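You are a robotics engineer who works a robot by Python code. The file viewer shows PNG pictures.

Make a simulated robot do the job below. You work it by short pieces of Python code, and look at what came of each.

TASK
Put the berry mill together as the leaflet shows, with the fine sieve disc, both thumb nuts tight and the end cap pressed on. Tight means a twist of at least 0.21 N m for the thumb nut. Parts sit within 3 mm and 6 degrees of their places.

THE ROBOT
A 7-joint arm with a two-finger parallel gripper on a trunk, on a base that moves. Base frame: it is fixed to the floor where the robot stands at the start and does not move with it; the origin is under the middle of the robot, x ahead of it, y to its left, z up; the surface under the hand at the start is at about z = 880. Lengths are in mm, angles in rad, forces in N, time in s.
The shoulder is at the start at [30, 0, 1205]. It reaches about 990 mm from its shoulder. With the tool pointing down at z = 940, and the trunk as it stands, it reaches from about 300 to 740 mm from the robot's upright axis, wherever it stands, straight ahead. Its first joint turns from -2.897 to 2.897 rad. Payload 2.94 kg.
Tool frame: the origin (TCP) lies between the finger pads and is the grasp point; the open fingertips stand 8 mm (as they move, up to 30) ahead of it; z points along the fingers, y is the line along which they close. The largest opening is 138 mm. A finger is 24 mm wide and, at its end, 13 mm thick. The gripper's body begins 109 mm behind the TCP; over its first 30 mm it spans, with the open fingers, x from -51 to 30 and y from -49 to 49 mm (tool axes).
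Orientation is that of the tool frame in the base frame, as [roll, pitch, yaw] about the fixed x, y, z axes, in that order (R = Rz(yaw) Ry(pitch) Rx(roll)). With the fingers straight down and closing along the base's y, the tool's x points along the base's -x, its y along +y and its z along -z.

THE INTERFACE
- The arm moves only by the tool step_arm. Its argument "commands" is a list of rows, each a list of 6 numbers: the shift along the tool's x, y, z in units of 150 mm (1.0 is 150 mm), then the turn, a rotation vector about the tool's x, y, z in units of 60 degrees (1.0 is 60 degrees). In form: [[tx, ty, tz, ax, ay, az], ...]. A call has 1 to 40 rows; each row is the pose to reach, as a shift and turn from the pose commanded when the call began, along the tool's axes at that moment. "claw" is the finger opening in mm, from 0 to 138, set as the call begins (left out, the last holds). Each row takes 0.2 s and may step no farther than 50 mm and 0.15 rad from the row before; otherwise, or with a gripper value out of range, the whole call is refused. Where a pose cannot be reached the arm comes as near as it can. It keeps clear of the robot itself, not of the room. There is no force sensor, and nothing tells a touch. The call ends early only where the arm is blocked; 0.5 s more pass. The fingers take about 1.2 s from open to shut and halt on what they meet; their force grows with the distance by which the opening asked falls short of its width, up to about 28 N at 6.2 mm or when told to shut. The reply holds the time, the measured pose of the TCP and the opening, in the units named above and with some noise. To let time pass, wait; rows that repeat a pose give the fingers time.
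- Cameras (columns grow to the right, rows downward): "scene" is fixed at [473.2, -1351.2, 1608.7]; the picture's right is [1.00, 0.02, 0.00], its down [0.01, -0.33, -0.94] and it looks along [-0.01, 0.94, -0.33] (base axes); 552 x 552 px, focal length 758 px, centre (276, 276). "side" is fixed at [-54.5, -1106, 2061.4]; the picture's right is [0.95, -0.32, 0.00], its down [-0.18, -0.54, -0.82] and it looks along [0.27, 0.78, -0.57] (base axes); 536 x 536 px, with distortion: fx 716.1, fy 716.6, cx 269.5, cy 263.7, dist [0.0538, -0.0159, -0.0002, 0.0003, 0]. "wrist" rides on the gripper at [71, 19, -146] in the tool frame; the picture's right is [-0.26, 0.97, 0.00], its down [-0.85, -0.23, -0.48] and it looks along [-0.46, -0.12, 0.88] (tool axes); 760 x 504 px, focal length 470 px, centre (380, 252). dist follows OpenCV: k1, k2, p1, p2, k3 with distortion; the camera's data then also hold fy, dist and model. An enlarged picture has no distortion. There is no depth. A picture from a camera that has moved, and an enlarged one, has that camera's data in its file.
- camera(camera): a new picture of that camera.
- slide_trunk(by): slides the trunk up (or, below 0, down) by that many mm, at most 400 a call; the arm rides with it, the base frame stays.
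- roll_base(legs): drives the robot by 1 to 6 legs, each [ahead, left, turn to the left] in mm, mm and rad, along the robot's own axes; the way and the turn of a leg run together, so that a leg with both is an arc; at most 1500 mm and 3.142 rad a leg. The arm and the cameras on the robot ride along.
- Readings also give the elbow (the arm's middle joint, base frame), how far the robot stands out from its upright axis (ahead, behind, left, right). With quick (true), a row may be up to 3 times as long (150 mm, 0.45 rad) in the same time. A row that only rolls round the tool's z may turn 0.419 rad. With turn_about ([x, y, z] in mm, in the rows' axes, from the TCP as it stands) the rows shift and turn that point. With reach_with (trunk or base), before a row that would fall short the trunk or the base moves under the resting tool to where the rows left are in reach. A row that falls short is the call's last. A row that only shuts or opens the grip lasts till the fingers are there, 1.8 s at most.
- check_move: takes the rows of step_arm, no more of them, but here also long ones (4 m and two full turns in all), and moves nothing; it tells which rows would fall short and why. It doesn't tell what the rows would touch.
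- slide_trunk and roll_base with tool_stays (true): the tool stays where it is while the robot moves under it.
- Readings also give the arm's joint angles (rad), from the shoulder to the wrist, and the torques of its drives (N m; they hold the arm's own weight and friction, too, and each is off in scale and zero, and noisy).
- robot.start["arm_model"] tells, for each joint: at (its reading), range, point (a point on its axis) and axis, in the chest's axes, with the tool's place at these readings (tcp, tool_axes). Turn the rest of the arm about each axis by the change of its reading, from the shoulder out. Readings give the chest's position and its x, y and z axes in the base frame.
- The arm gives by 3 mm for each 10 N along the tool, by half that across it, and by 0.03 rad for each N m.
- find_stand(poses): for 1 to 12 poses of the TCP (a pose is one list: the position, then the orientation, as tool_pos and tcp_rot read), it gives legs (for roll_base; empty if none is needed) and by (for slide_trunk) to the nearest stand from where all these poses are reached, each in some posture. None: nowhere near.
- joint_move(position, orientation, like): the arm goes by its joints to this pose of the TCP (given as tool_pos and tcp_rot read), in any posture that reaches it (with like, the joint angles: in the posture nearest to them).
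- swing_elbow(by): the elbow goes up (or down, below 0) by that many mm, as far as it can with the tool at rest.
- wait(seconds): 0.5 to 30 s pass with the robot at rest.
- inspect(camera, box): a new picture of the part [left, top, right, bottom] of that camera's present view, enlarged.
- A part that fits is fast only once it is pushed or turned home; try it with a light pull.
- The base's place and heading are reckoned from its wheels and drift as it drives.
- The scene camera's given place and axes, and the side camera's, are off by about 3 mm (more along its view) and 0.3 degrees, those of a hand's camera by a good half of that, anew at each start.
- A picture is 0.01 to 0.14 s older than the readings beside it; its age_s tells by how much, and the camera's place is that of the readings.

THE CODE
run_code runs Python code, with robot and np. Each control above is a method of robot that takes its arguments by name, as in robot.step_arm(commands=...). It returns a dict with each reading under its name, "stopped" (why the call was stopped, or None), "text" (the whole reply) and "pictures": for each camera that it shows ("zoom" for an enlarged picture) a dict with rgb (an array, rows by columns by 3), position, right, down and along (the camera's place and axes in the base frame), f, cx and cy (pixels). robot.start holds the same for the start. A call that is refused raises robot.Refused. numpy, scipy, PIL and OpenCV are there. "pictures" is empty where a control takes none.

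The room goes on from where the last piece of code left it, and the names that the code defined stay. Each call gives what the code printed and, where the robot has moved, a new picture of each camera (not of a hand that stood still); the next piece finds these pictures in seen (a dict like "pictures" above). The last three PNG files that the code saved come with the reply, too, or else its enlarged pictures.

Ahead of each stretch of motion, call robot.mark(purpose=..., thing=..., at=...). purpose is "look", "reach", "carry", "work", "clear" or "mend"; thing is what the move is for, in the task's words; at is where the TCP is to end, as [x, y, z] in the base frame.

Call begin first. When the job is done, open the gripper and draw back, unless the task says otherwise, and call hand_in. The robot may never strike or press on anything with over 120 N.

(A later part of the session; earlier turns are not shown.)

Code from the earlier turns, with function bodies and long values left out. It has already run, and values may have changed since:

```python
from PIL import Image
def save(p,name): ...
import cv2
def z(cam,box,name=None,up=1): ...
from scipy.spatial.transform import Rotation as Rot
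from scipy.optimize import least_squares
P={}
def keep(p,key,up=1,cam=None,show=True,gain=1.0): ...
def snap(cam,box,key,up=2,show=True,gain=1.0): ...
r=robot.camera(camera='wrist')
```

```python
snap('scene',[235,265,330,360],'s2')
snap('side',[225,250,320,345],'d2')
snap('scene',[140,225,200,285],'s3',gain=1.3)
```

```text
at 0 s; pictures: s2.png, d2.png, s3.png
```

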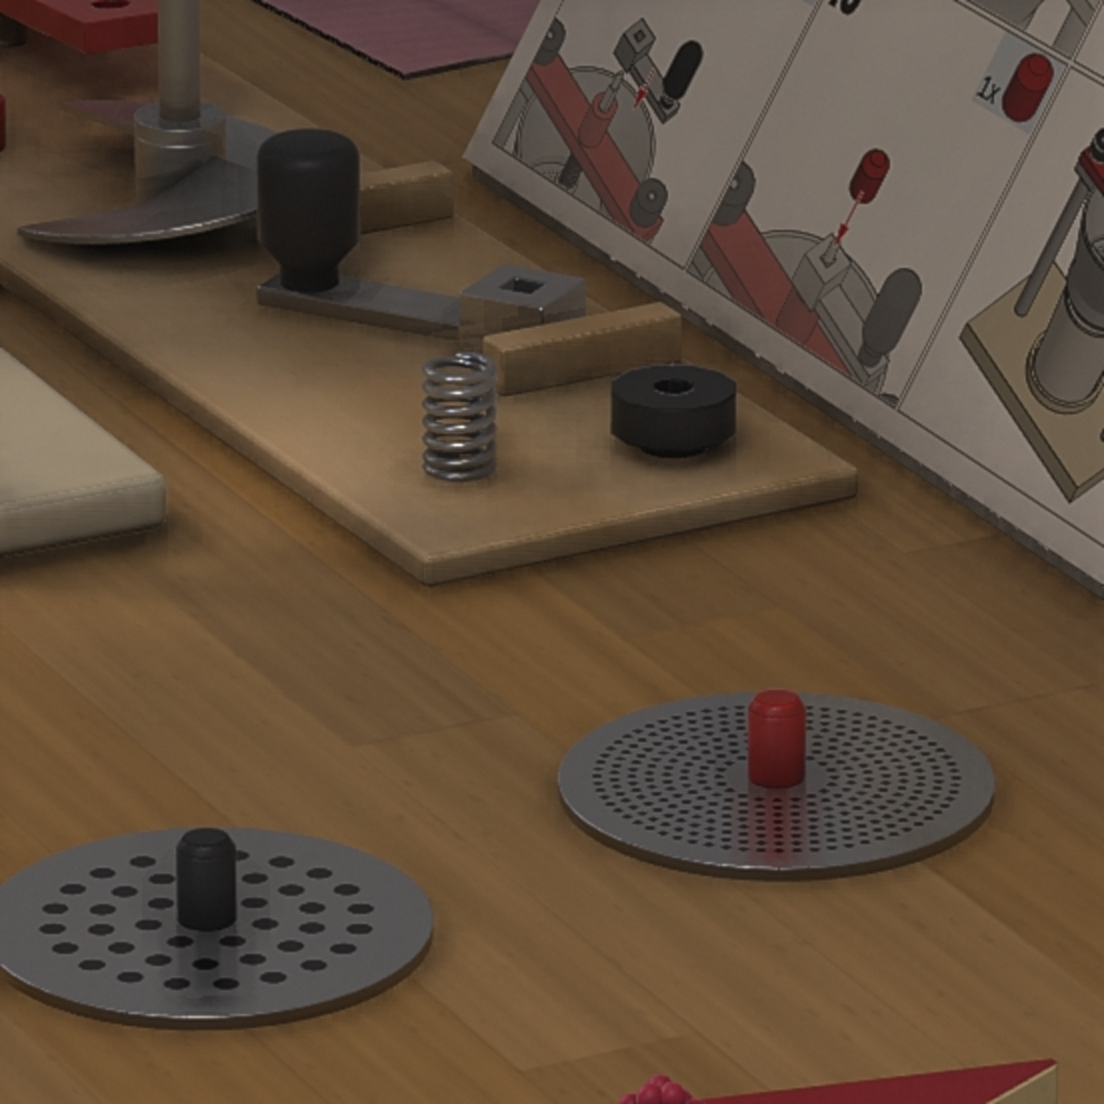

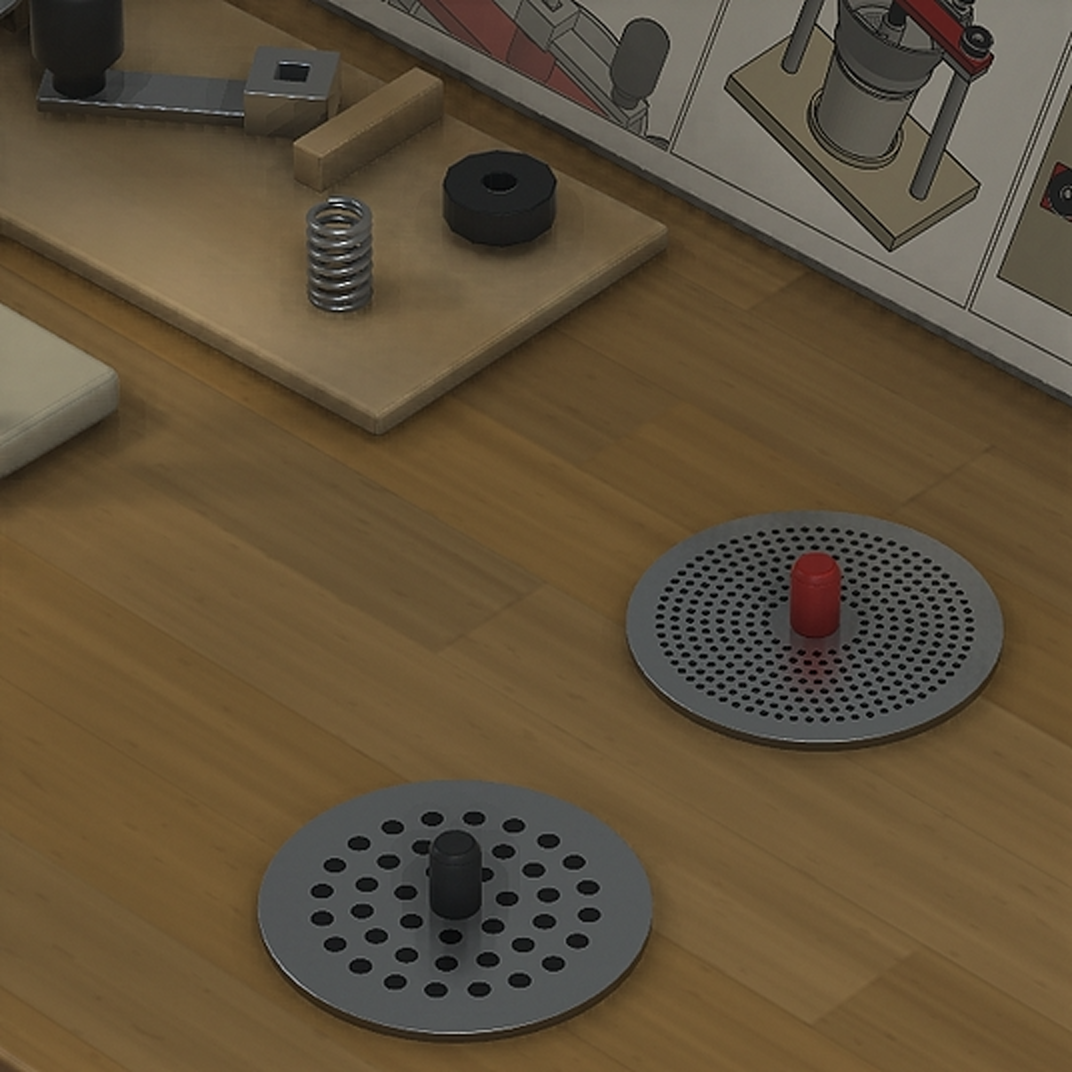

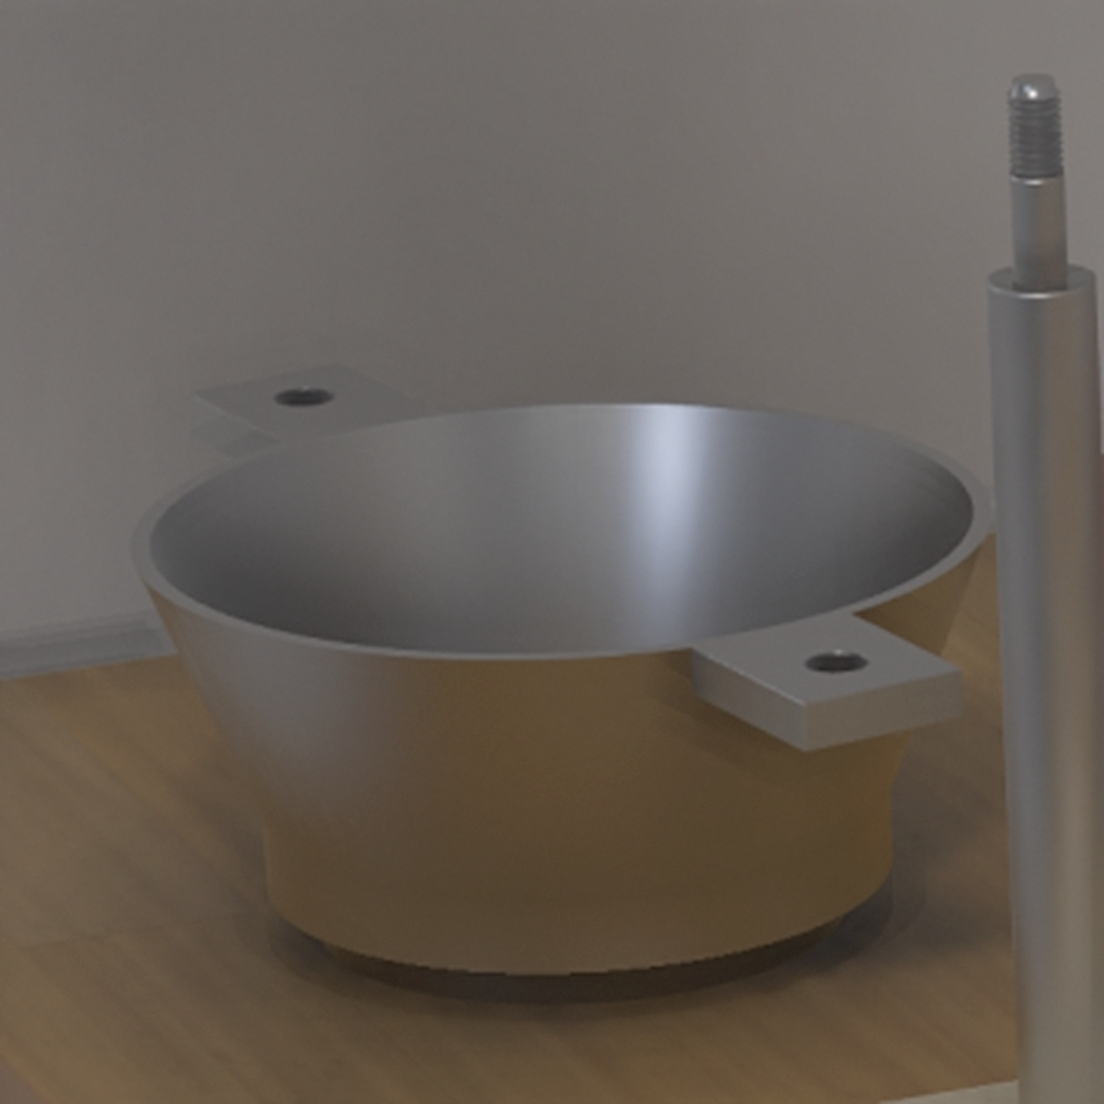

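```python
CORR={'scene':np.zeros(6),'side':np.zeros(6),'wrist':np.zeros(6)}
def camRT(q,corr=None):
    c=(corr or CORR)[q['cam']]
    R=np.array([q['right'],q['down'],q['along']],float).T
    u,_,vt=np.linalg.svd(R); R=u@vt
    t=np.array(q['position'],float)+R@c[:3]
    R=R@Rot.from_rotvec(c[3:]/1000).as_matrix()
    return R,t
def proj(q,X,corr=None):
    if isinstance(q,str): q=P[q]
    R,t=camRT(q,corr); Y=(np.asarray(X,float)-t)@R
    return np.stack([q['cx']+q['f']*Y[...,0]/Y[...,2],q['cy']+q.get('fy',q['f'])*Y[...,1]/Y[...,2]],-1)
def ray(q,u,v):
    if isinstance(q,str): q=P[q]
    R,t=camRT(q); d=R@np.array([(u-q['cx'])/q['f'],(v-q['cy'])/q.get('fy',q['f']),1]); return t,d/np.linalg.norm(d)
def onz(q,u,v,z):
    t,d=ray(q,u,v); return t+d*(z-t[2])/d[2]
def tri(obs):
    A=np.zeros((3,3));b=np.zeros(3)
    for k,u,v in obs:
        t,d=ray(k,u,v); M=np.eye(3)-np.outer(d,d); A+=M;b+=M@t
    X=np.linalg.solve(A,b)
    return X
F={
'shA':[('s1',620.5,416.5),('d1',701,417),('w1',612.5,824)],
'shB':[('s1',349.5,223),('d1',256.5,167)],
'tipA':[('s1',616.5,289),('d1',696,313),('w1',628,900)],
'tipB':[('s1',344,102),('d1',247,65)],
'earN':[('s1',226,452.5),('d1',71,323),('w1',1297,91),('s3',836,661)],
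'nutN':[('s2',674,386),('d2',499,181),('w1',769,942)],
'crankH':[('s2',522,285),('d2',292,71),('w1',920,843)],
'blackpin':[('s2',206,836),('d2',455,841),('w1',122,903)],
'ring':[('s1',496,815),('d1',505,692),('w1',760,440)],
'padtip':[('s1',939,315),('d1',740,114),('w1',1288,751)],
'brN':[('s1',877,500),('d1',606,216)],
'brC':[('s1',742,365),('d1',402,71)],
'nutF':[('s1',507,416),('d1',163,134)],
'cap':[('s1',743,586),('d1',525,337)],
'redpin':[('s2',776,697),('d2',815,564)],
'spring':[('s2',459,368),('d2',339,215),('w1',718,882)],
}
def BA(F,extra=None,verbose=True):
    names=list(F); X0=np.array([tri(F[n]) for n in names])
    cams=['scene','side','wrist']
    sig={'scene':[3,3,5,4,4,4],'side':[3,3,5,4,4,4],'wrist':[1.5,1.5,2,2.2,2.2,2.2]}
    def res(x):
        corr={c:x[6*i:6*i+6] for i,c in enumerate(cams)}
        X=dict(zip(names,x[18:].reshape(-1,3))); r=[]
        for n in names:
            for o in F[n]:
                k,u,v=o[:3]
                r+=list((proj(k,X[n],corr)-[u,v])/1.5)
        for c in cams: r+=list(corr[c]/sig[c])
        if extra: r+=list(extra(X))
        return np.array(r)
    s=least_squares(res,np.r_[np.concatenate([CORR[c] for c in cams]),X0.ravel()],loss='soft_l1')
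    for i,c in enumerate(cams): CORR[c]=s.x[6*i:6*i+6].copy()
    X=dict(zip(names,s.x[18:].reshape(-1,3)))
    if verbose:
        print(CORR)
        for n in names: print(n,X[n],[np.round(proj(o[0],X[n])-o[1:3],1).tolist() for o in F[n]])
    return X
ex=lambda X:[(X['shA'][2]-X['shB'][2])/.2,(X['tipA'][2]-X['tipB'][2])/.3,*(X['shA']-X['tipA'])[:2]/.3,*(X['shB']-X['tipB'])[:2]/.3,(X['nutN'][2]-X['nutF'][2])/.2,(X['redpin'][2]-X['blackpin'][2])/.4,*((X['shA']+X['shB'])/2-X['ring'])[:2]/.4]
X=BA(F,ex)
print(np.linalg.norm(X['shA']-X['shB']))
```

```text
{'scene': array([-0.04, -0.05,  0.61, -2.2 ,  0.25,  1.78]), 'side': array([ 0.29,  1.01, -0.13,  1.39, -0.13, -0.93]), 'wrist': array([ 0.1 ,  0.06, -0.34,  0.67, -0.3 , -0.06])}
shA [ 310.45  438.07 1023.85] [[-0.5, 0.8], [0.5, -0.0], [-0.0, -0.1]]
shB [ 232.26  589.45 1023.79] [[-0.4, -0.5], [0.1, -0.5]]
tipA [ 310.42  437.97 1054.1 ] [[-0.1, -0.0], [-0.2, 0.4], [1.0, 0.4]]
tipB [ 232.21  589.47 1054.12] [[0.3, -0.2], [0.1, 0.4]]
earN [190.13 659.08 942.15] [[-0.2, -0.8], [0.6, 0.8], [-0.2, -1.4], [0.5, -0.1]]
nutN [489.83 483.44 899.4 ] [[-0.2, 0.2], [0.0, 0.0], [0.2, 0.3]]
crankH [455.45 548.03 899.28] [[0.4, -0.2], [-0.3, 0.1], [-0.2, -0.3]]
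blackpin [395.98 239.36 898.51] [[-0.1, -0.5], [0.5, 0.2], [-0.0, -0.8]]
ring [271.37 513.88 899.1 ] [[0.1, 0.4], [-1.7, 0.0], [-0.3, 4.1]]
padtip [372.48 636.75 985.65] [[-0.1, 1.1], [-0.7, -0.6], [0.0, 0.9]]
brN [351.65 716.39 910.43] [[0.1, -0.1], [-0.1, 0.1]]
brC [311.37 793.41 922.63] [[0.1, -0.1], [-0.1, 0.1]]
nutF [244.8  819.66 899.39] [[-0.2, 0.0], [0.2, -0.1]]
cap [318.66 680.3  898.88] [[-0.9, 1.0], [0.8, -1.4]]
redpin [509.5  309.73 898.52] [[-0.1, 0.2], [0.1, -0.2]]
spring [442.39 468.05 909.66] [[0.9, -0.8], [-0.3, 0.3], [-0.6, -1.2]]
170.37982605928306
at 0 s; pictures: none, as the robot has not moved
```

```python
snap('side',[385,320,455,390],'d4',show=False)
snap('scene',[365,340,435,410],'s4',show=False)
def circ(c,r,n=120,axis=None):
    a=np.linspace(0,2*np.pi,n,endpoint=False)
    pts=np.c_[r*np.cos(a),r*np.sin(a),0*a]
    if axis is not None: pts=pts@axis.T
    return np.asarray(c,float)+pts
def fitcirc(obs,c0,r0,zfix=None,rfix=None):
    def unpack(x): return np.array([x[0],x[1],x[2] if zfix is None else zfix]),(x[3] if rfix is None else rfix)
    def res(x):
        c,r=unpack(x); out=[]
        for k,u,v in obs:
            pp=proj(k,circ(c,r,360)); d=np.linalg.norm(pp-[u,v],axis=1); i=d.argmin()
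            t=pp[(i+1)%360]-pp[i-1]; t/=np.linalg.norm(t); e=np.array([u,v])-pp[i]
            out.append(t[0]*e[1]-t[1]*e[0])
        return np.r_[out,1e-4*(x-np.r_[c0,r0])]
    s=least_squares(res,np.r_[c0,r0],diff_step=1e-5); c,r=unpack(s.x)
    return c,r,np.round(s.fun[:-4],1)
def overlay(key,curves=(),pts=(),name=None,gain=1.0,box=None,up=1):
    q=P[key]; im=(255*(q['rgb']/255.)**(1/gain)).astype(np.uint8)
    o=np.array([0,0])
    if box is not None:
        im=im[box[1]:box[3],box[0]:box[2]].copy(); o=np.array(box[:2])
    if up!=1: im=cv2.resize(im,None,fx=up,fy=up,interpolation=cv2.INTER_CUBIC)
    im=np.ascontiguousarray(im)
    for c in curves:
        for p in (proj(q,c)-o)*up-.5:
            if abs(p).max()<1e4: cv2.circle(im,(int(round(p[0]*16)),int(round(p[1]*16))),14,(0,255,0),-1,cv2.LINE_AA,4)
    for c in pts:
        p=(proj(q,c)-o)*up-.5
        if abs(p).max()<1e4: cv2.drawMarker(im,(int(round(p[0])),int(round(p[1]))),(255,255,0),cv2.MARKER_CROSS,10,1)
    Image.fromarray(im).save((name or key)+'.png')
k=4/3
obs=[('d4',u*k,v*k) for u,v in [(191,245),(626,292),(380,127),(440,408),(250,345),(560,386),(540,175),(250,156)]]+[('s4',u*k,v*k) for u,v in [(174,273),(708,305),(400,173),(480,409),(260,368),(640,382),(600,207),(260,195)]]
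c0=tri([('d4',408*k,267*k),('s4',441*k,291*k)]); print(c0)
cupc,cupr,e=fitcirc(obs,c0,41); print(cupc,cupr,e)
overlay('s4',[circ(cupc,cupr),circ([*cupc[:2],880],cupr)])
overlay('d4',[circ(cupc,cupr),circ([*cupc[:2],880],cupr)])
# hopper
earF=onz('s3',304,396,X['earN'][2]); print('earF',earF,np.linalg.norm(earF-X['earN']))
hc,hr,e=fitcirc([('s3',u,v) for u,v in [(131,552),(600,403),(500,660),(250,633),(900,594),(860,425),(400,419)]],(earF+X['earN'])/2,62,zfix=X['earN'][2]);print(hc,hr,e)
keep(robot.start['pictures']['wrist'],'w0',1,'wrist',False);keep(robot.start['pictures']['scene'],'s0',1,'scene',False)
e1=onz('w0',220,280,880);e2=onz('w0',520,2,880);print('edge',e1,e2)
print('stand corners',onz('s1',91,750,892),onz('s1',412,1047,892),onz('s1',930,950,892),onz('s1',570,665,892))
for i in range(5):
    q=robot.camera(camera='wrist')['pictures']['wrist'];print(q['position'],q['along']*1000,q['right']*1000)
```

```text
[700.84  -1.09 947.94]
[700.61  -1.19 948.47] 43.928062204734715 [-0.   0.7  1.6 -1.8 -1.2  1.5 -2.1  0.3 -1.1 -1.3  1.5  0.2  3.7 -0.6  2.  -1.3]
earF [ 87.01 793.9  942.15] 169.73221731992788
[138.52 725.15 942.15] 66.41341368840487 [ 0.2 -1.7 -0.6  0.6 -0.7  2.  -0.9]
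edge [285.38 217.32 880.  ] [108.82 563.74 880.  ]
stand corners [165.26 576.81 892.  ] [264.58 386.24 892.  ] [378.07 446.17 892.  ] [277.73 639.72 892.  ]
[  74.1  446.3 1312.7] [ 461.  -111.8 -880.4] [269.  962.9  18.5]
[  74.1  446.3 1312.7] [ 461.  -111.8 -880.4] [269.  962.9  18.5]
[  74.1  446.3 1312.7] [ 461.  -111.8 -880.4] [269.  962.9  18.5]
[  74.1  446.3 1312.7] [ 461.  -111.8 -880.4] [269.  962.9  18.5]
[  74.1  446.3 1312.7] [ 461.  -111.8 -880.4] [269.  962.9  18.5]
at 0 s; pictures: s4.png, d4.png
```

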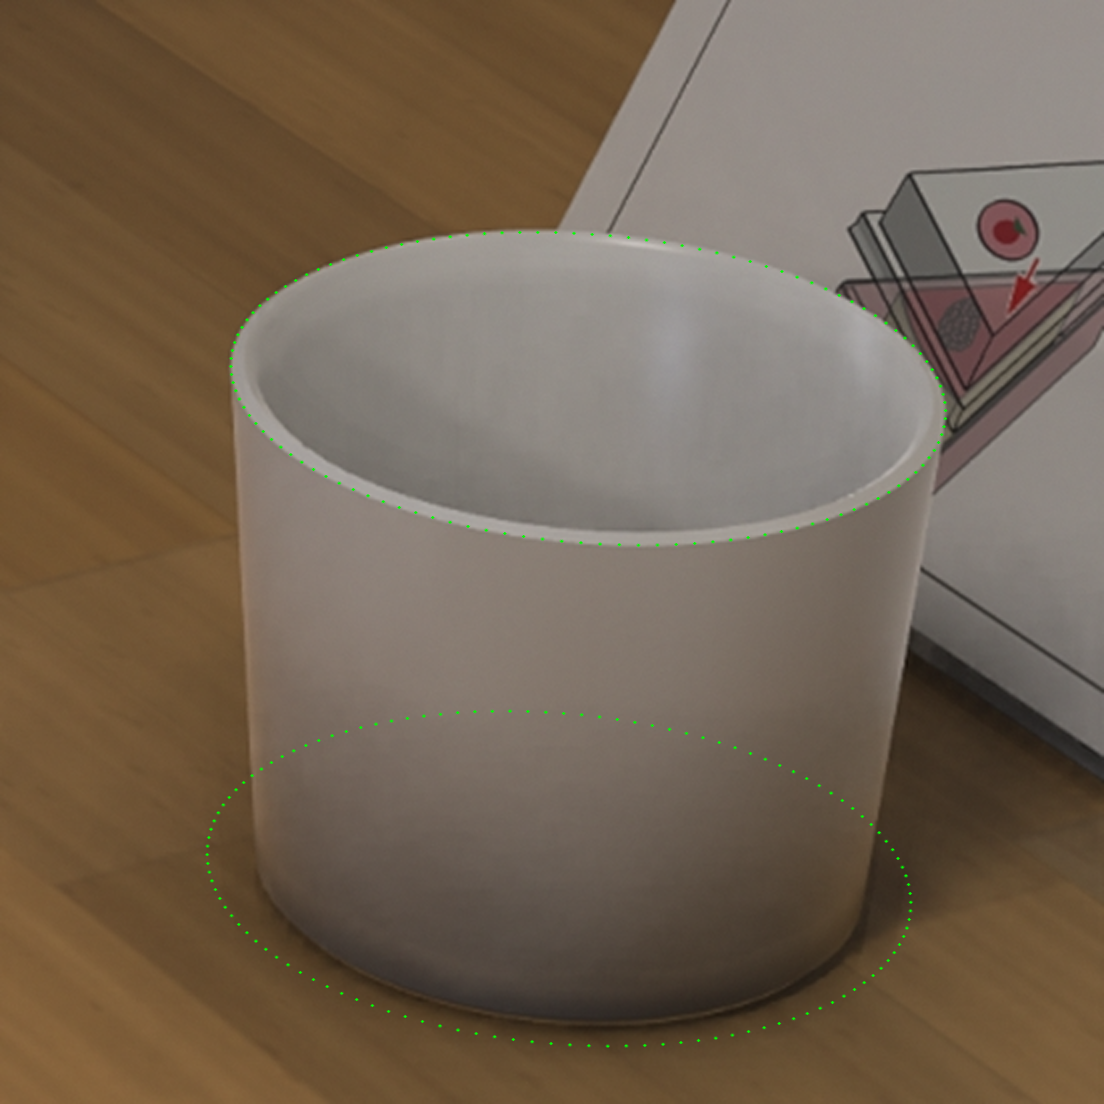

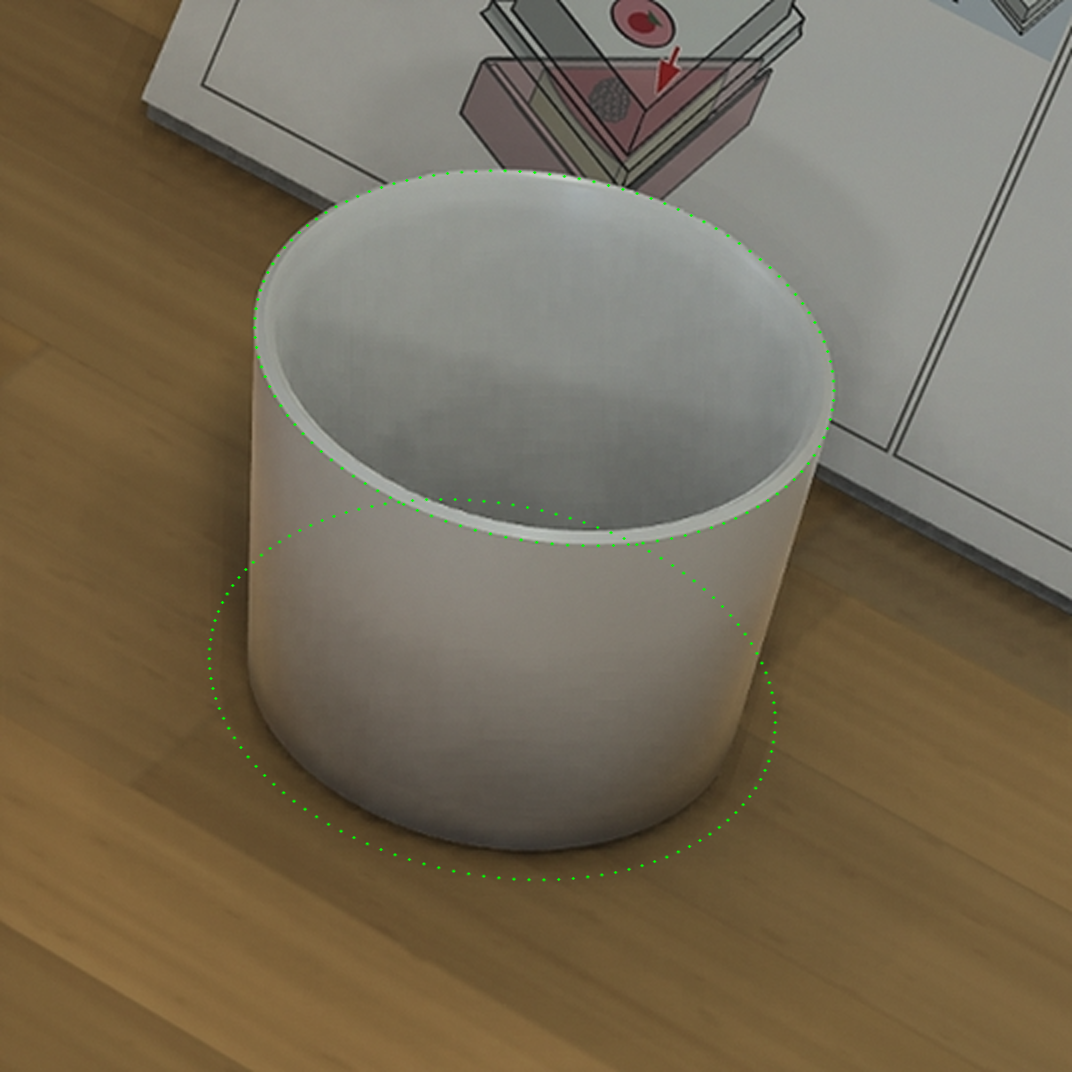

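```python
def Rrpy(r): return Rot.from_euler('xyz',r).as_matrix()
p0=np.array(robot.start['tool_pos']);R0=Rrpy(robot.start['tcp_rot'])
def intool(q,u,v,pos,R,axis,val):
    t,d=ray(q,u,v); t=(t-pos)@R; d=d@R; return t+d*(val-t[axis])/d[axis]
for uv in [(989,287),(1001,468),(1130,375),(1133,583),(1163,403),(1165,620),(1405,565)]:
    print(uv,intool('w1',*uv,p0,R0,1,68.8))
for uv in [(194,247),(221,296),(150,293),(179,352)]: print(uv,intool('w0',*uv,p0,R0,1,-68.8))
q=P['w0']; print('mount',(q['position']-p0)@R0, np.array([q['right'],q['down'],q['along']])@R0*1000)
print('ring in',fitcirc([('w1',u,v) for u,v in [(633,450),(887,425),(770,324),(745,557),(670,363),(850,508)]]+[('d1',u,v) for u,v in [(343,696),(668,686),(505,601),(505,782)]]+[('s1',u,v) for u,v in [(320,817),(672,808),(496,753),(496,874)]],X['ring'],42))
print('cup bottom',fitcirc([('s4',u,v) for u,v in [(262,890),(400,995),(600,1023),(750,998),(855,935)]]+[('d4',u,v) for u,v in [(260,720),(400,828),(530,850),(650,828)]],[*cupc[:2],881],38,zfix=881))
print('leaflet2 corner',onz('d4',143,100,885),onz('d4',1072,600,885))
keep(robot.start['pictures']['side'],'d0',1,'side',False)
print('leaflet1',onz('s2',465,158,885),onz('s2',1104,585,885),tri([('s0',326.5,184),('d0',266.5,145.5)]),tri([('s0',417,218),('d0',381.5,191.5)]))
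print('leaflet2 top',tri([('s0',462,239),('d0',441,219)]))
print('leg',onz('s0',155,512,0),'table corner',onz('s0',123,264,880))
snap('scene',[100,110,210,220],'s5',gain=1.3);snap('side',[110,140,210,250],'d5',gain=1.3)
```

```text
(989, 287) [13.4  68.8   3.32]
(1001, 468) [-9.78 68.8   3.86]
(1130, 375) [ 15.49  68.8  -31.39]
(1133, 583) [ -6.65  68.8  -30.9 ]
(1163, 403) [ 15.16  68.8  -37.52]
(1165, 620) [ -7.09  68.8  -37.35]
(1405, 565) [ 16.5  68.8 -69.8]
(194, 247) [ 11.44 -68.8    7.72]
(221, 296) [-11.8  -68.8    8.77]
(150, 293) [ 14.14 -68.8  -27.13]
(179, 352) [ -7.24 -68.8  -29.82]
mount [  71.59   18.73 -146.11] [[-261.74  965.08   -0.74]
 [-848.96 -230.64 -475.59]
 [-459.19 -123.79  879.74]]
ring in (array([271.47, 513.15, 900.06]), np.float64(41.798348652045114), array([-1.2,  1.3, -0.8, -1.6,  3.1, -2.4,  0.4,  3.4, -1.2, -2.2, -0. ,  0.3, -1. , -2.1]))
cup bottom (array([700.31,  -1.71, 881.  ]), np.float64(38.57374076780536), array([-2.3,  8.2,  3.6, -1.7,  1.3,  0.7, -0.9, -3.6, -3.5]))
leaflet2 corner [711.84 141.31 885.  ] [794.05 -17.85 885.  ]
leaflet1 [440.26 674.52 885.  ] [581.75 403.24 885.  ] [ 583.51  776.92 1132.62] [ 780.52  398.2  1135.66]
leaflet2 top [ 846.84  205.84 1143.52]
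leg [ 30.03 798.29   0.  ] table corner [-21.36 815.14 880.  ]
at 0 s; pictures: s5.png, d5.png
```

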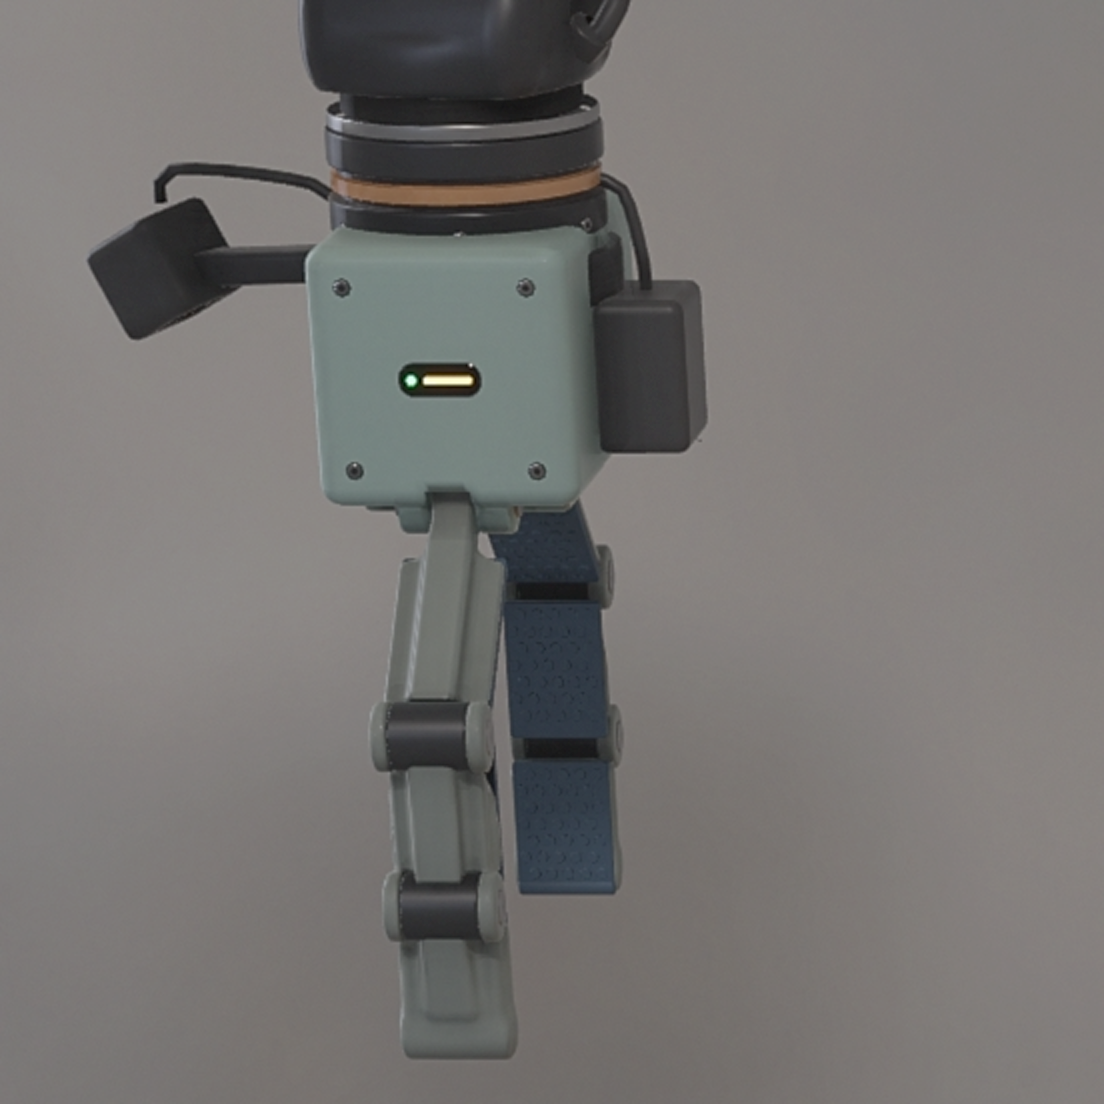

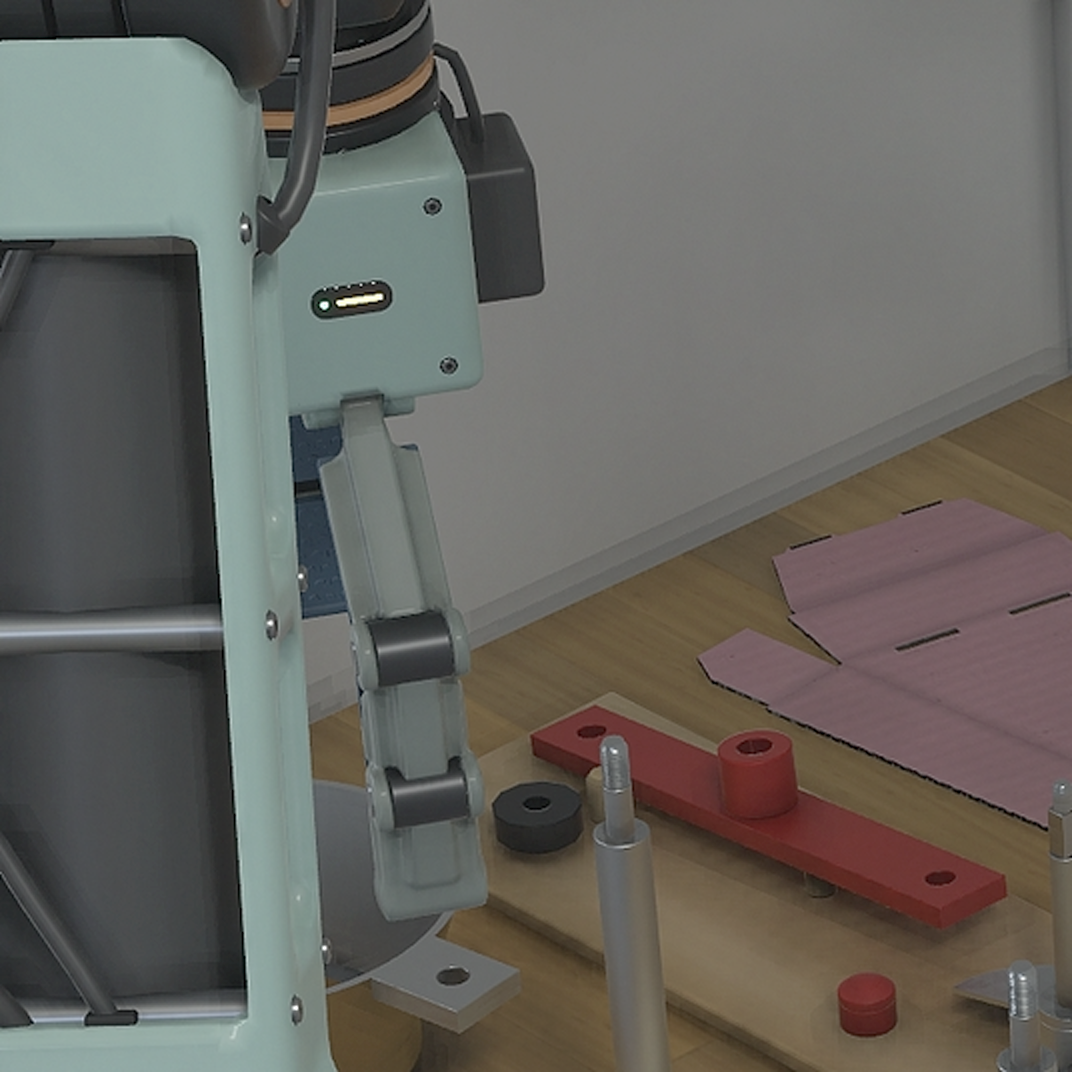

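```python
from scipy.spatial.transform import Slerp
def Rdown(yaw_deg): return Rrpy([np.pi,0,np.radians(yaw_deg)])
def yawof(R): return np.degrees(np.arctan2(R[1,0],R[0,0]))%360
def tiltof(R): return R[:2,2]*1000   # mrad lean of the tool z in base x,y
CMD={'p':p0.copy(),'R':R0.copy()}
LOG=[]; LAST={}
def plan(wps,step=42,ang=0.13,rnd=40,acc=14,end=6):
    """wps: list of (pos,R[,step]); rounded corners, eased speed."""
    pts=[CMD['p']]+[np.array(w[0],float) for w in wps]
    Rs=[CMD['R']]+[w[1] for w in wps]
    st=[(w[2] if len(w)>2 else step) for w in wps]
    n=len(wps); L=[np.linalg.norm(pts[i+1]-pts[i]) for i in range(n)]
    sl=Slerp(np.arange(n+1),Rot.from_matrix(np.array(Rs)))
    def lin(u):
        i=min(int(u),n-1); return pts[i]+(pts[i+1]-pts[i])*(u-i)
    us=np.linspace(0,n,400*n+1); PP=np.array([lin(u) for u in us])
    for i in range(1,n):
        if min(L[i-1],L[i])<1e-6: continue
        r=min(rnd,.5*L[i-1],.5*L[i]); a,b=r/L[i-1],r/L[i]
        A,B,C=lin(i-a),pts[i],lin(i+b)
        for j in np.where((us>i-a)&(us<i+b))[0]:
            u=us[j]; t=.5*(u-i+a)/a if u<i else .5+.5*(u-i)/b
            PP[j]=(1-t)**2*A+2*t*(1-t)*B+t*t*C
    RR=sl(us); dp=np.linalg.norm(np.diff(PP,axis=0),axis=1); da=(RR[:-1].inv()*RR[1:]).magnitude()
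    ds=np.maximum(np.maximum(dp,da*step/ang),1e-9); v=np.array([st[min(int(u),n-1)] for u in us[:-1]],float)
    v[0]=min(v[0],8); v[-1]=min(v[-1],end)
    for j in range(1,len(v)): v[j]=min(v[j],np.sqrt(v[j-1]**2+2*acc*ds[j]))
    for j in range(len(v)-2,-1,-1): v[j]=min(v[j],np.sqrt(v[j+1]**2+2*acc*ds[j]))
    T=np.r_[0,np.cumsum(ds/v)]; N=max(1,int(np.ceil(T[-1])))
    uu=np.interp(np.linspace(0,T[-1],N+1)[1:],T,us)
    return [(np.array([np.interp(u,us,PP[:,k]) for k in range(3)]),sl(min(u,n)).as_matrix()) for u in uu]
def torows(poses):
    p,R=CMD['p'],CMD['R']
    return [[*map(float,((q-p)@R)/150),*map(float,Rot.from_matrix(R.T@Q).as_rotvec()/(np.pi/3))] for q,Q in poses]
def report(r):
    LAST.clear(); LAST.update(r); LOG.append({k:v for k,v in r.items() if k!='pictures'})
    p=np.array(r['tool_pos']);R=Rrpy(r['tcp_rot'])
    print('t',r['t'],'stop',r['stopped'],'pos',p,'yaw %.2f'%yawof(R),'tilt',tiltof(R),'w',r['width'],'| err',p-CMD['p'],Rot.from_matrix(R@CMD['R'].T).as_rotvec()*1000)
    print('   q',np.array(r['joint angles']),'tau',np.array(r['joint torques']),'chest',r['chest position'])
def send(poses,claw=None):
    kw={} if claw is None else {'claw':float(claw)}
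    r=robot.step_arm(commands=torows(poses),**kw)
    CMD['p'],CMD['R']=poses[-1][0].copy(),poses[-1][1].copy()
    report(r)
    if r['stopped']: print(r['text'])
    return r
def move(wps,claw=None,**k): return send(plan(wps,**k),claw)
def check(wps,**k):
    ps=plan(wps,**k); print(len(ps),'rows:',robot.check_move(commands=torows(ps))['text'])
def grip(w): return send([(CMD['p'],CMD['R'])],w)
def pose(): return np.array(LAST['tool_pos']),Rrpy(LAST['tcp_rot'])
def full(cam,key,up=2,show=True,gain=1.0):
    q=keep(robot.camera(camera=cam)['pictures'][cam],key,up,cam,show,gain)
    if LAST: q['pose']=pose()
    return q
def around(cam,Xc,half,key,up=2,show=True,gain=1.0):
    """enlarged view round a 3D point; half in px of the plain picture"""
    if cam=='wrist':
        q=dict(robot.camera(camera='wrist')['pictures']['wrist']);q['cam']='wrist'
    else: q=P['s0' if cam=='scene' else 'd0']
    u,v=proj(q,Xc); H,W=q['rgb'].shape[:2]
    hw=half*W/H
    u=np.clip(u,hw,W-hw);v=np.clip(v,half,H-half)
    q=snap(cam,[round(u-hw),round(v-half),round(u+hw),round(v+half)],key,up,show,gain)
    if LAST: q['pose']=pose()
    return q
P['w1']['pose']=P['w0']['pose']=P['s5']['pose']=P['d5']['pose']=(p0,R0)
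check([([560,110,1130],Rdown(200)),([700.6,-1.3,1040],Rdown(207)),([700.6,-1.3,953],Rdown(207))],rnd=80)
```

```text
22 rows: every row is in reach
at 0 s; pictures: scene, wrist, side
```

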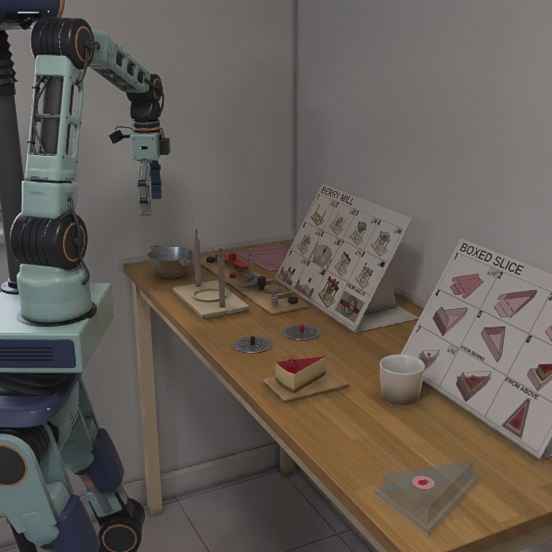

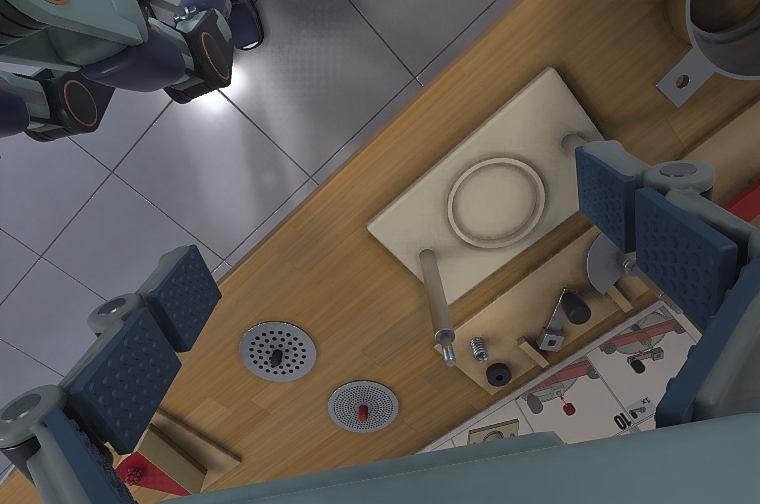

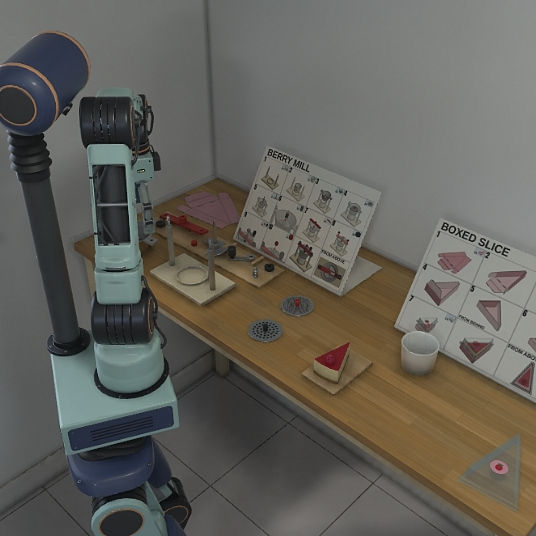

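```python
robot.mark(purpose='reach',thing='beaker',at=[700.6,-1.3,953])
move([([640,50,1110],Rdown(204)),([700.6,-1.3,1050],Rdown(207)),([700.6,-1.3,1010],Rdown(207))],claw=112,rnd=80)
full('wrist','w2')
pp,RR=pose()
around('scene',pp+[0,0,60],70,'s6');around('side',pp+[0,0,60],65,'d6')
```

```text
t 4.7 stop None pos [ 701.    -3.8 1010.8] yaw 206.73 tilt [-1.17  2.32] w 112.0 | err [ 0.4 -2.5  0.8] [ 2.31  1.17 -4.65]
   q [-0.08  1.04 -0.21  0.85  0.19  1.26 -0.55] tau [  0.06 -27.19  -1.94  -9.84   0.04  -0.14  -0.04] chest [-0.1, 0.4, 1204.2]
at 5 s; pictures: scene, wrist, side, w2.png, s6.png, d6.png
```

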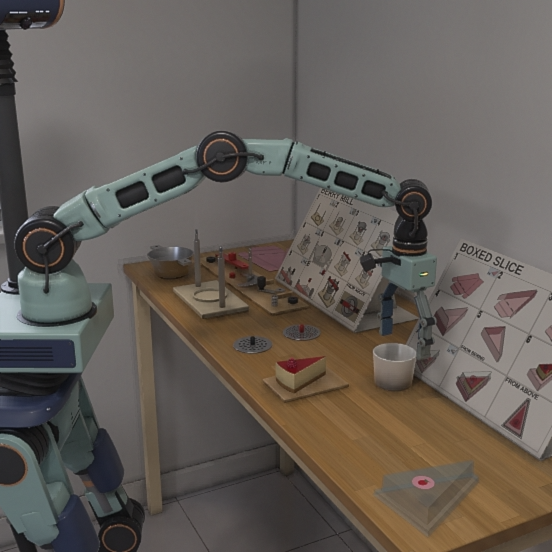

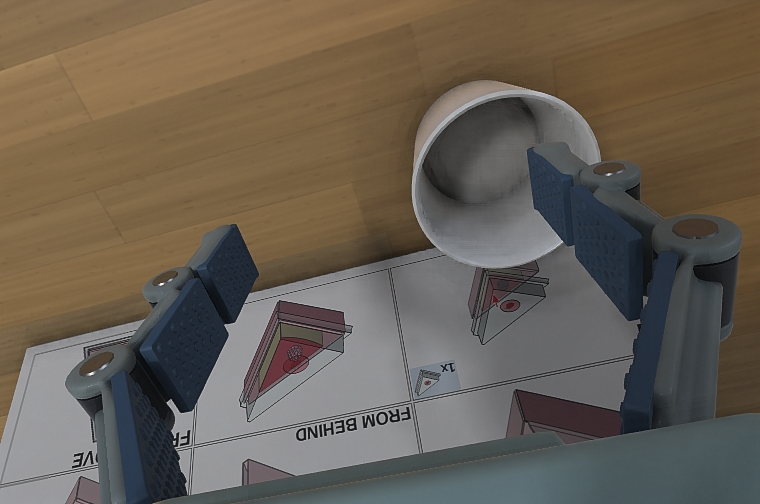

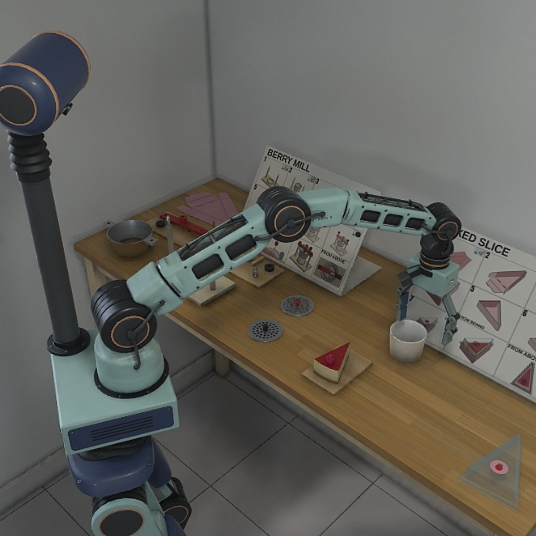

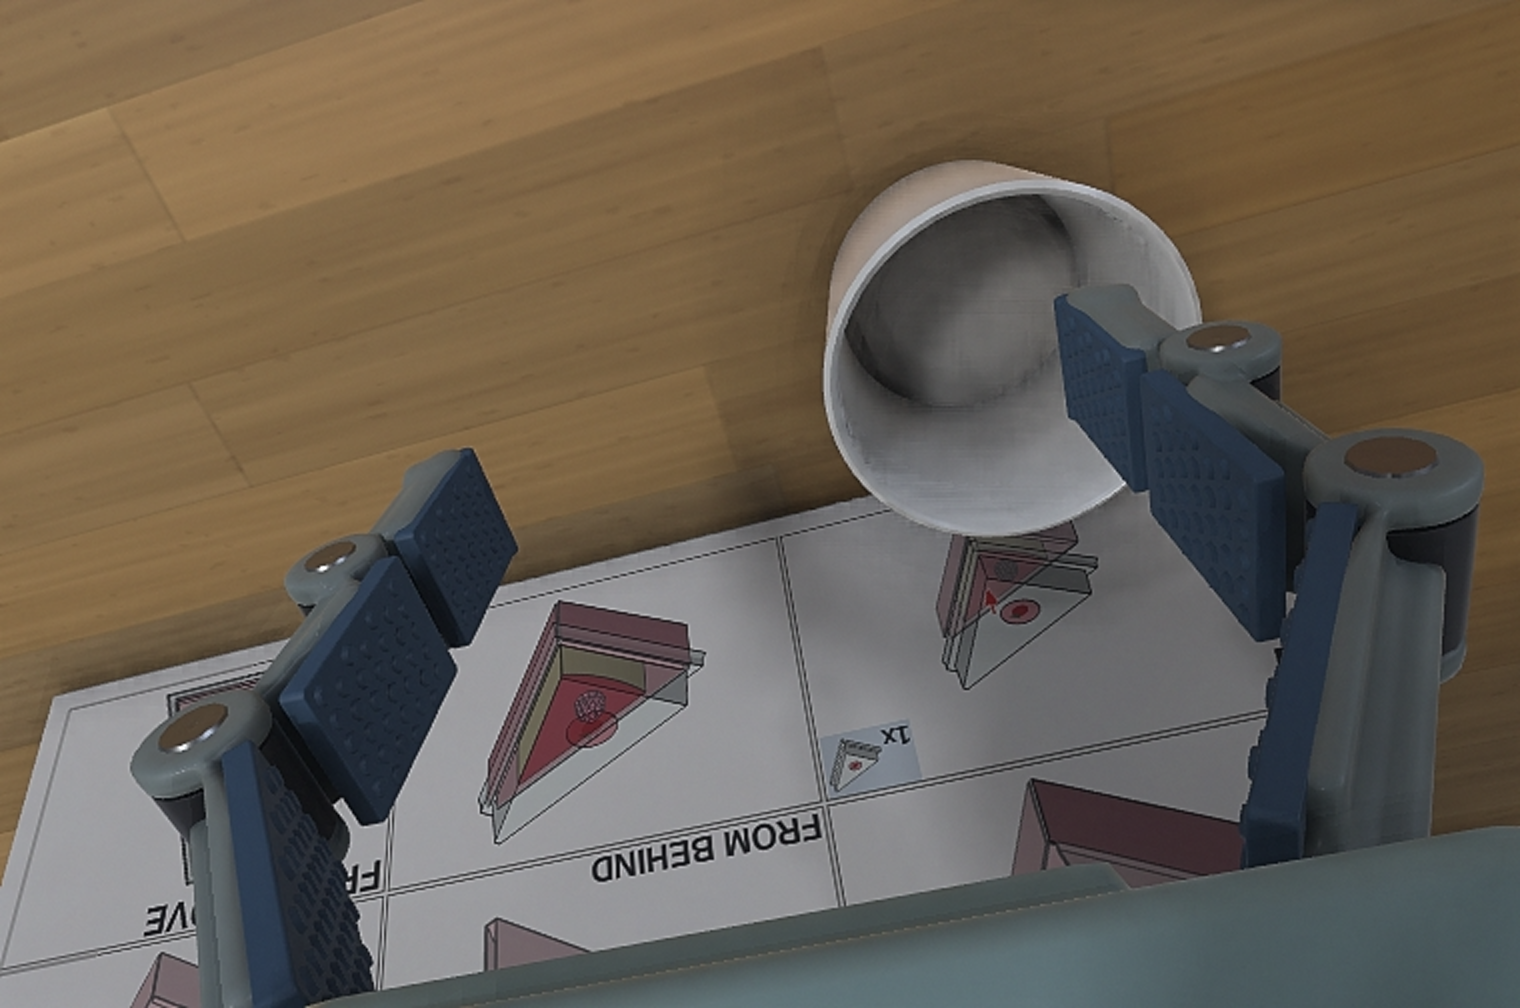

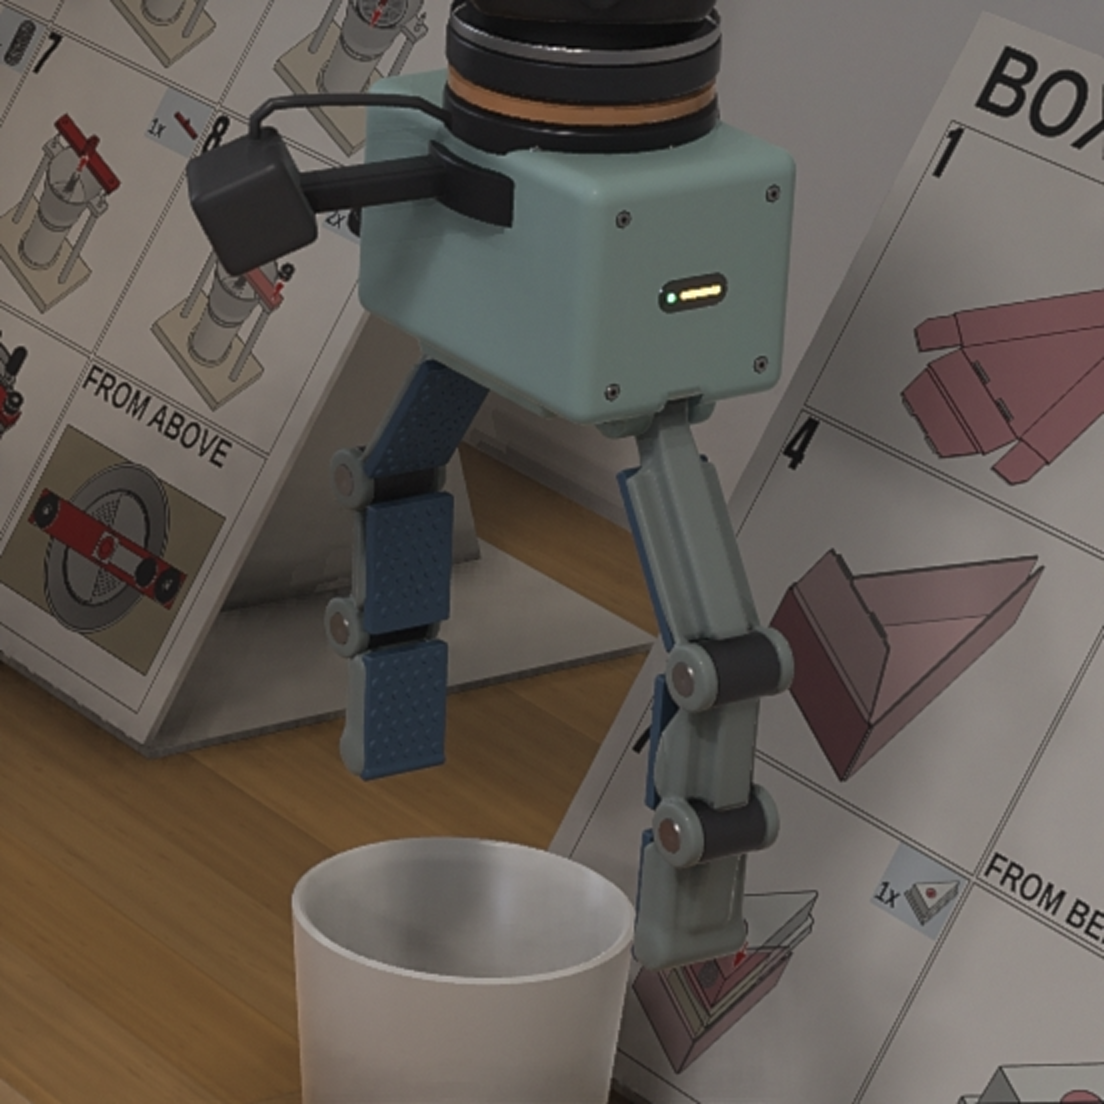

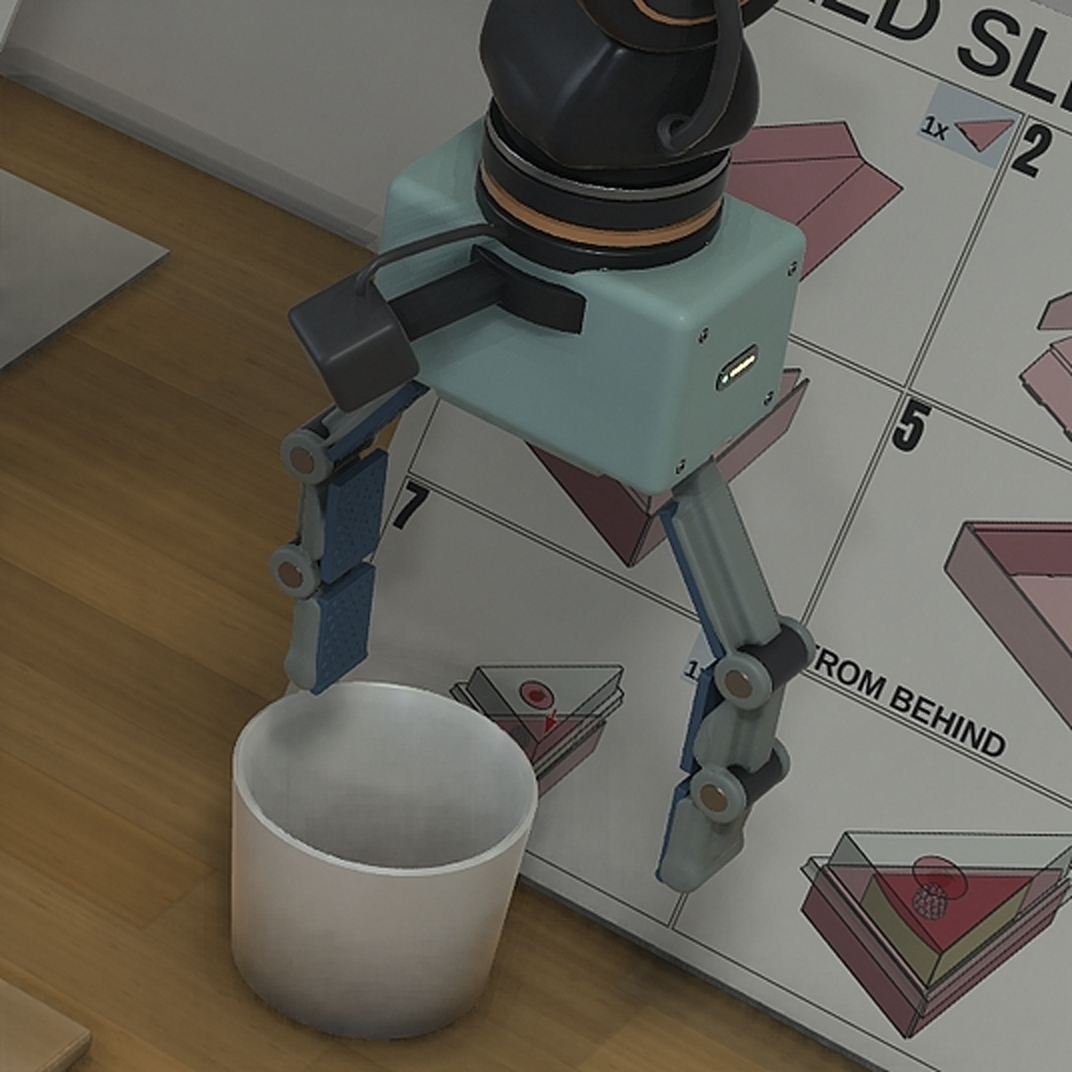

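```python
obs=[('w2',u,v) for u,v in [(824,380),(1030,180),(1000,535),(880,250),(1160,229),(1199,310),(870,493),(1100,506)]]
obs2=[('s6',u,v) for u,v in [(293,897),(634,922),(450,838),(480,983),(350,958),(580,967)]]+[('d6',u,v) for u,v in [(232,768),(538,793),(370,682),(390,875),(280,841),(490,856)]]
c0=tri([('s6',464,910),('d6',385,779)]);print(c0)
print('wrist',fitcirc(obs,c0,44,rfix=44));print('fixed',fitcirc(obs2,c0,44));print('all',fitcirc(obs+obs2,c0,44))
for uv in [(1056,297),(1067,416),(1140,492)]: print(intool('w2',*uv,*pose(),1,56))
for uv in [(471,448),(518,546)]: print(intool('w2',*uv,*pose(),1,-56))
a=robot.camera(camera='scene')['pictures']['scene']['rgb'].astype(int);b=P['s0']['rgb'].astype(int)
Image.fromarray(cv2.resize(np.clip(abs(a-b)*4,0,255).astype(np.uint8),None,fx=2,fy=2)).save('diff.png')
snap('side',[100,200,180,280],'d7',gain=1.2)
```

```text
[691.04  40.46 954.18]
wrist (array([692.88,  56.05, 947.14]), 44, array([-0.3,  0.6, -1.3, -0.9,  0.6, -1. ,  1.2,  0.9]))
fixed (array([690.47,  40.45, 954.98]), np.float64(43.464809012086384), array([-4.1,  0.9,  0.2, -0.8, -1.3, -3. ,  2. ,  1. , -0.6,  1.9,  4.7, -0.8]))
all (array([693.67,  54.78, 946.98]), np.float64(44.302681120531155), array([ -7.6,   1.4,  -3.3,  -5.3,   5.8,   4.8,  -5. ,   1.8,  -1.2,  -3.8,   3.8,  -6. ,  -4.9,  -9.4, -13.3,  16.9, -11. ,  11.4,   4.6,  15.8]))
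[17.33 56.    5.9 ]
[-5.67 56.    8.59]
[ -0.95  56.   -28.96]
[ 10.07 -56.    25.29]
[-14.15 -56.    26.14]
at 5 s; pictures: diff.png, d7.png
```

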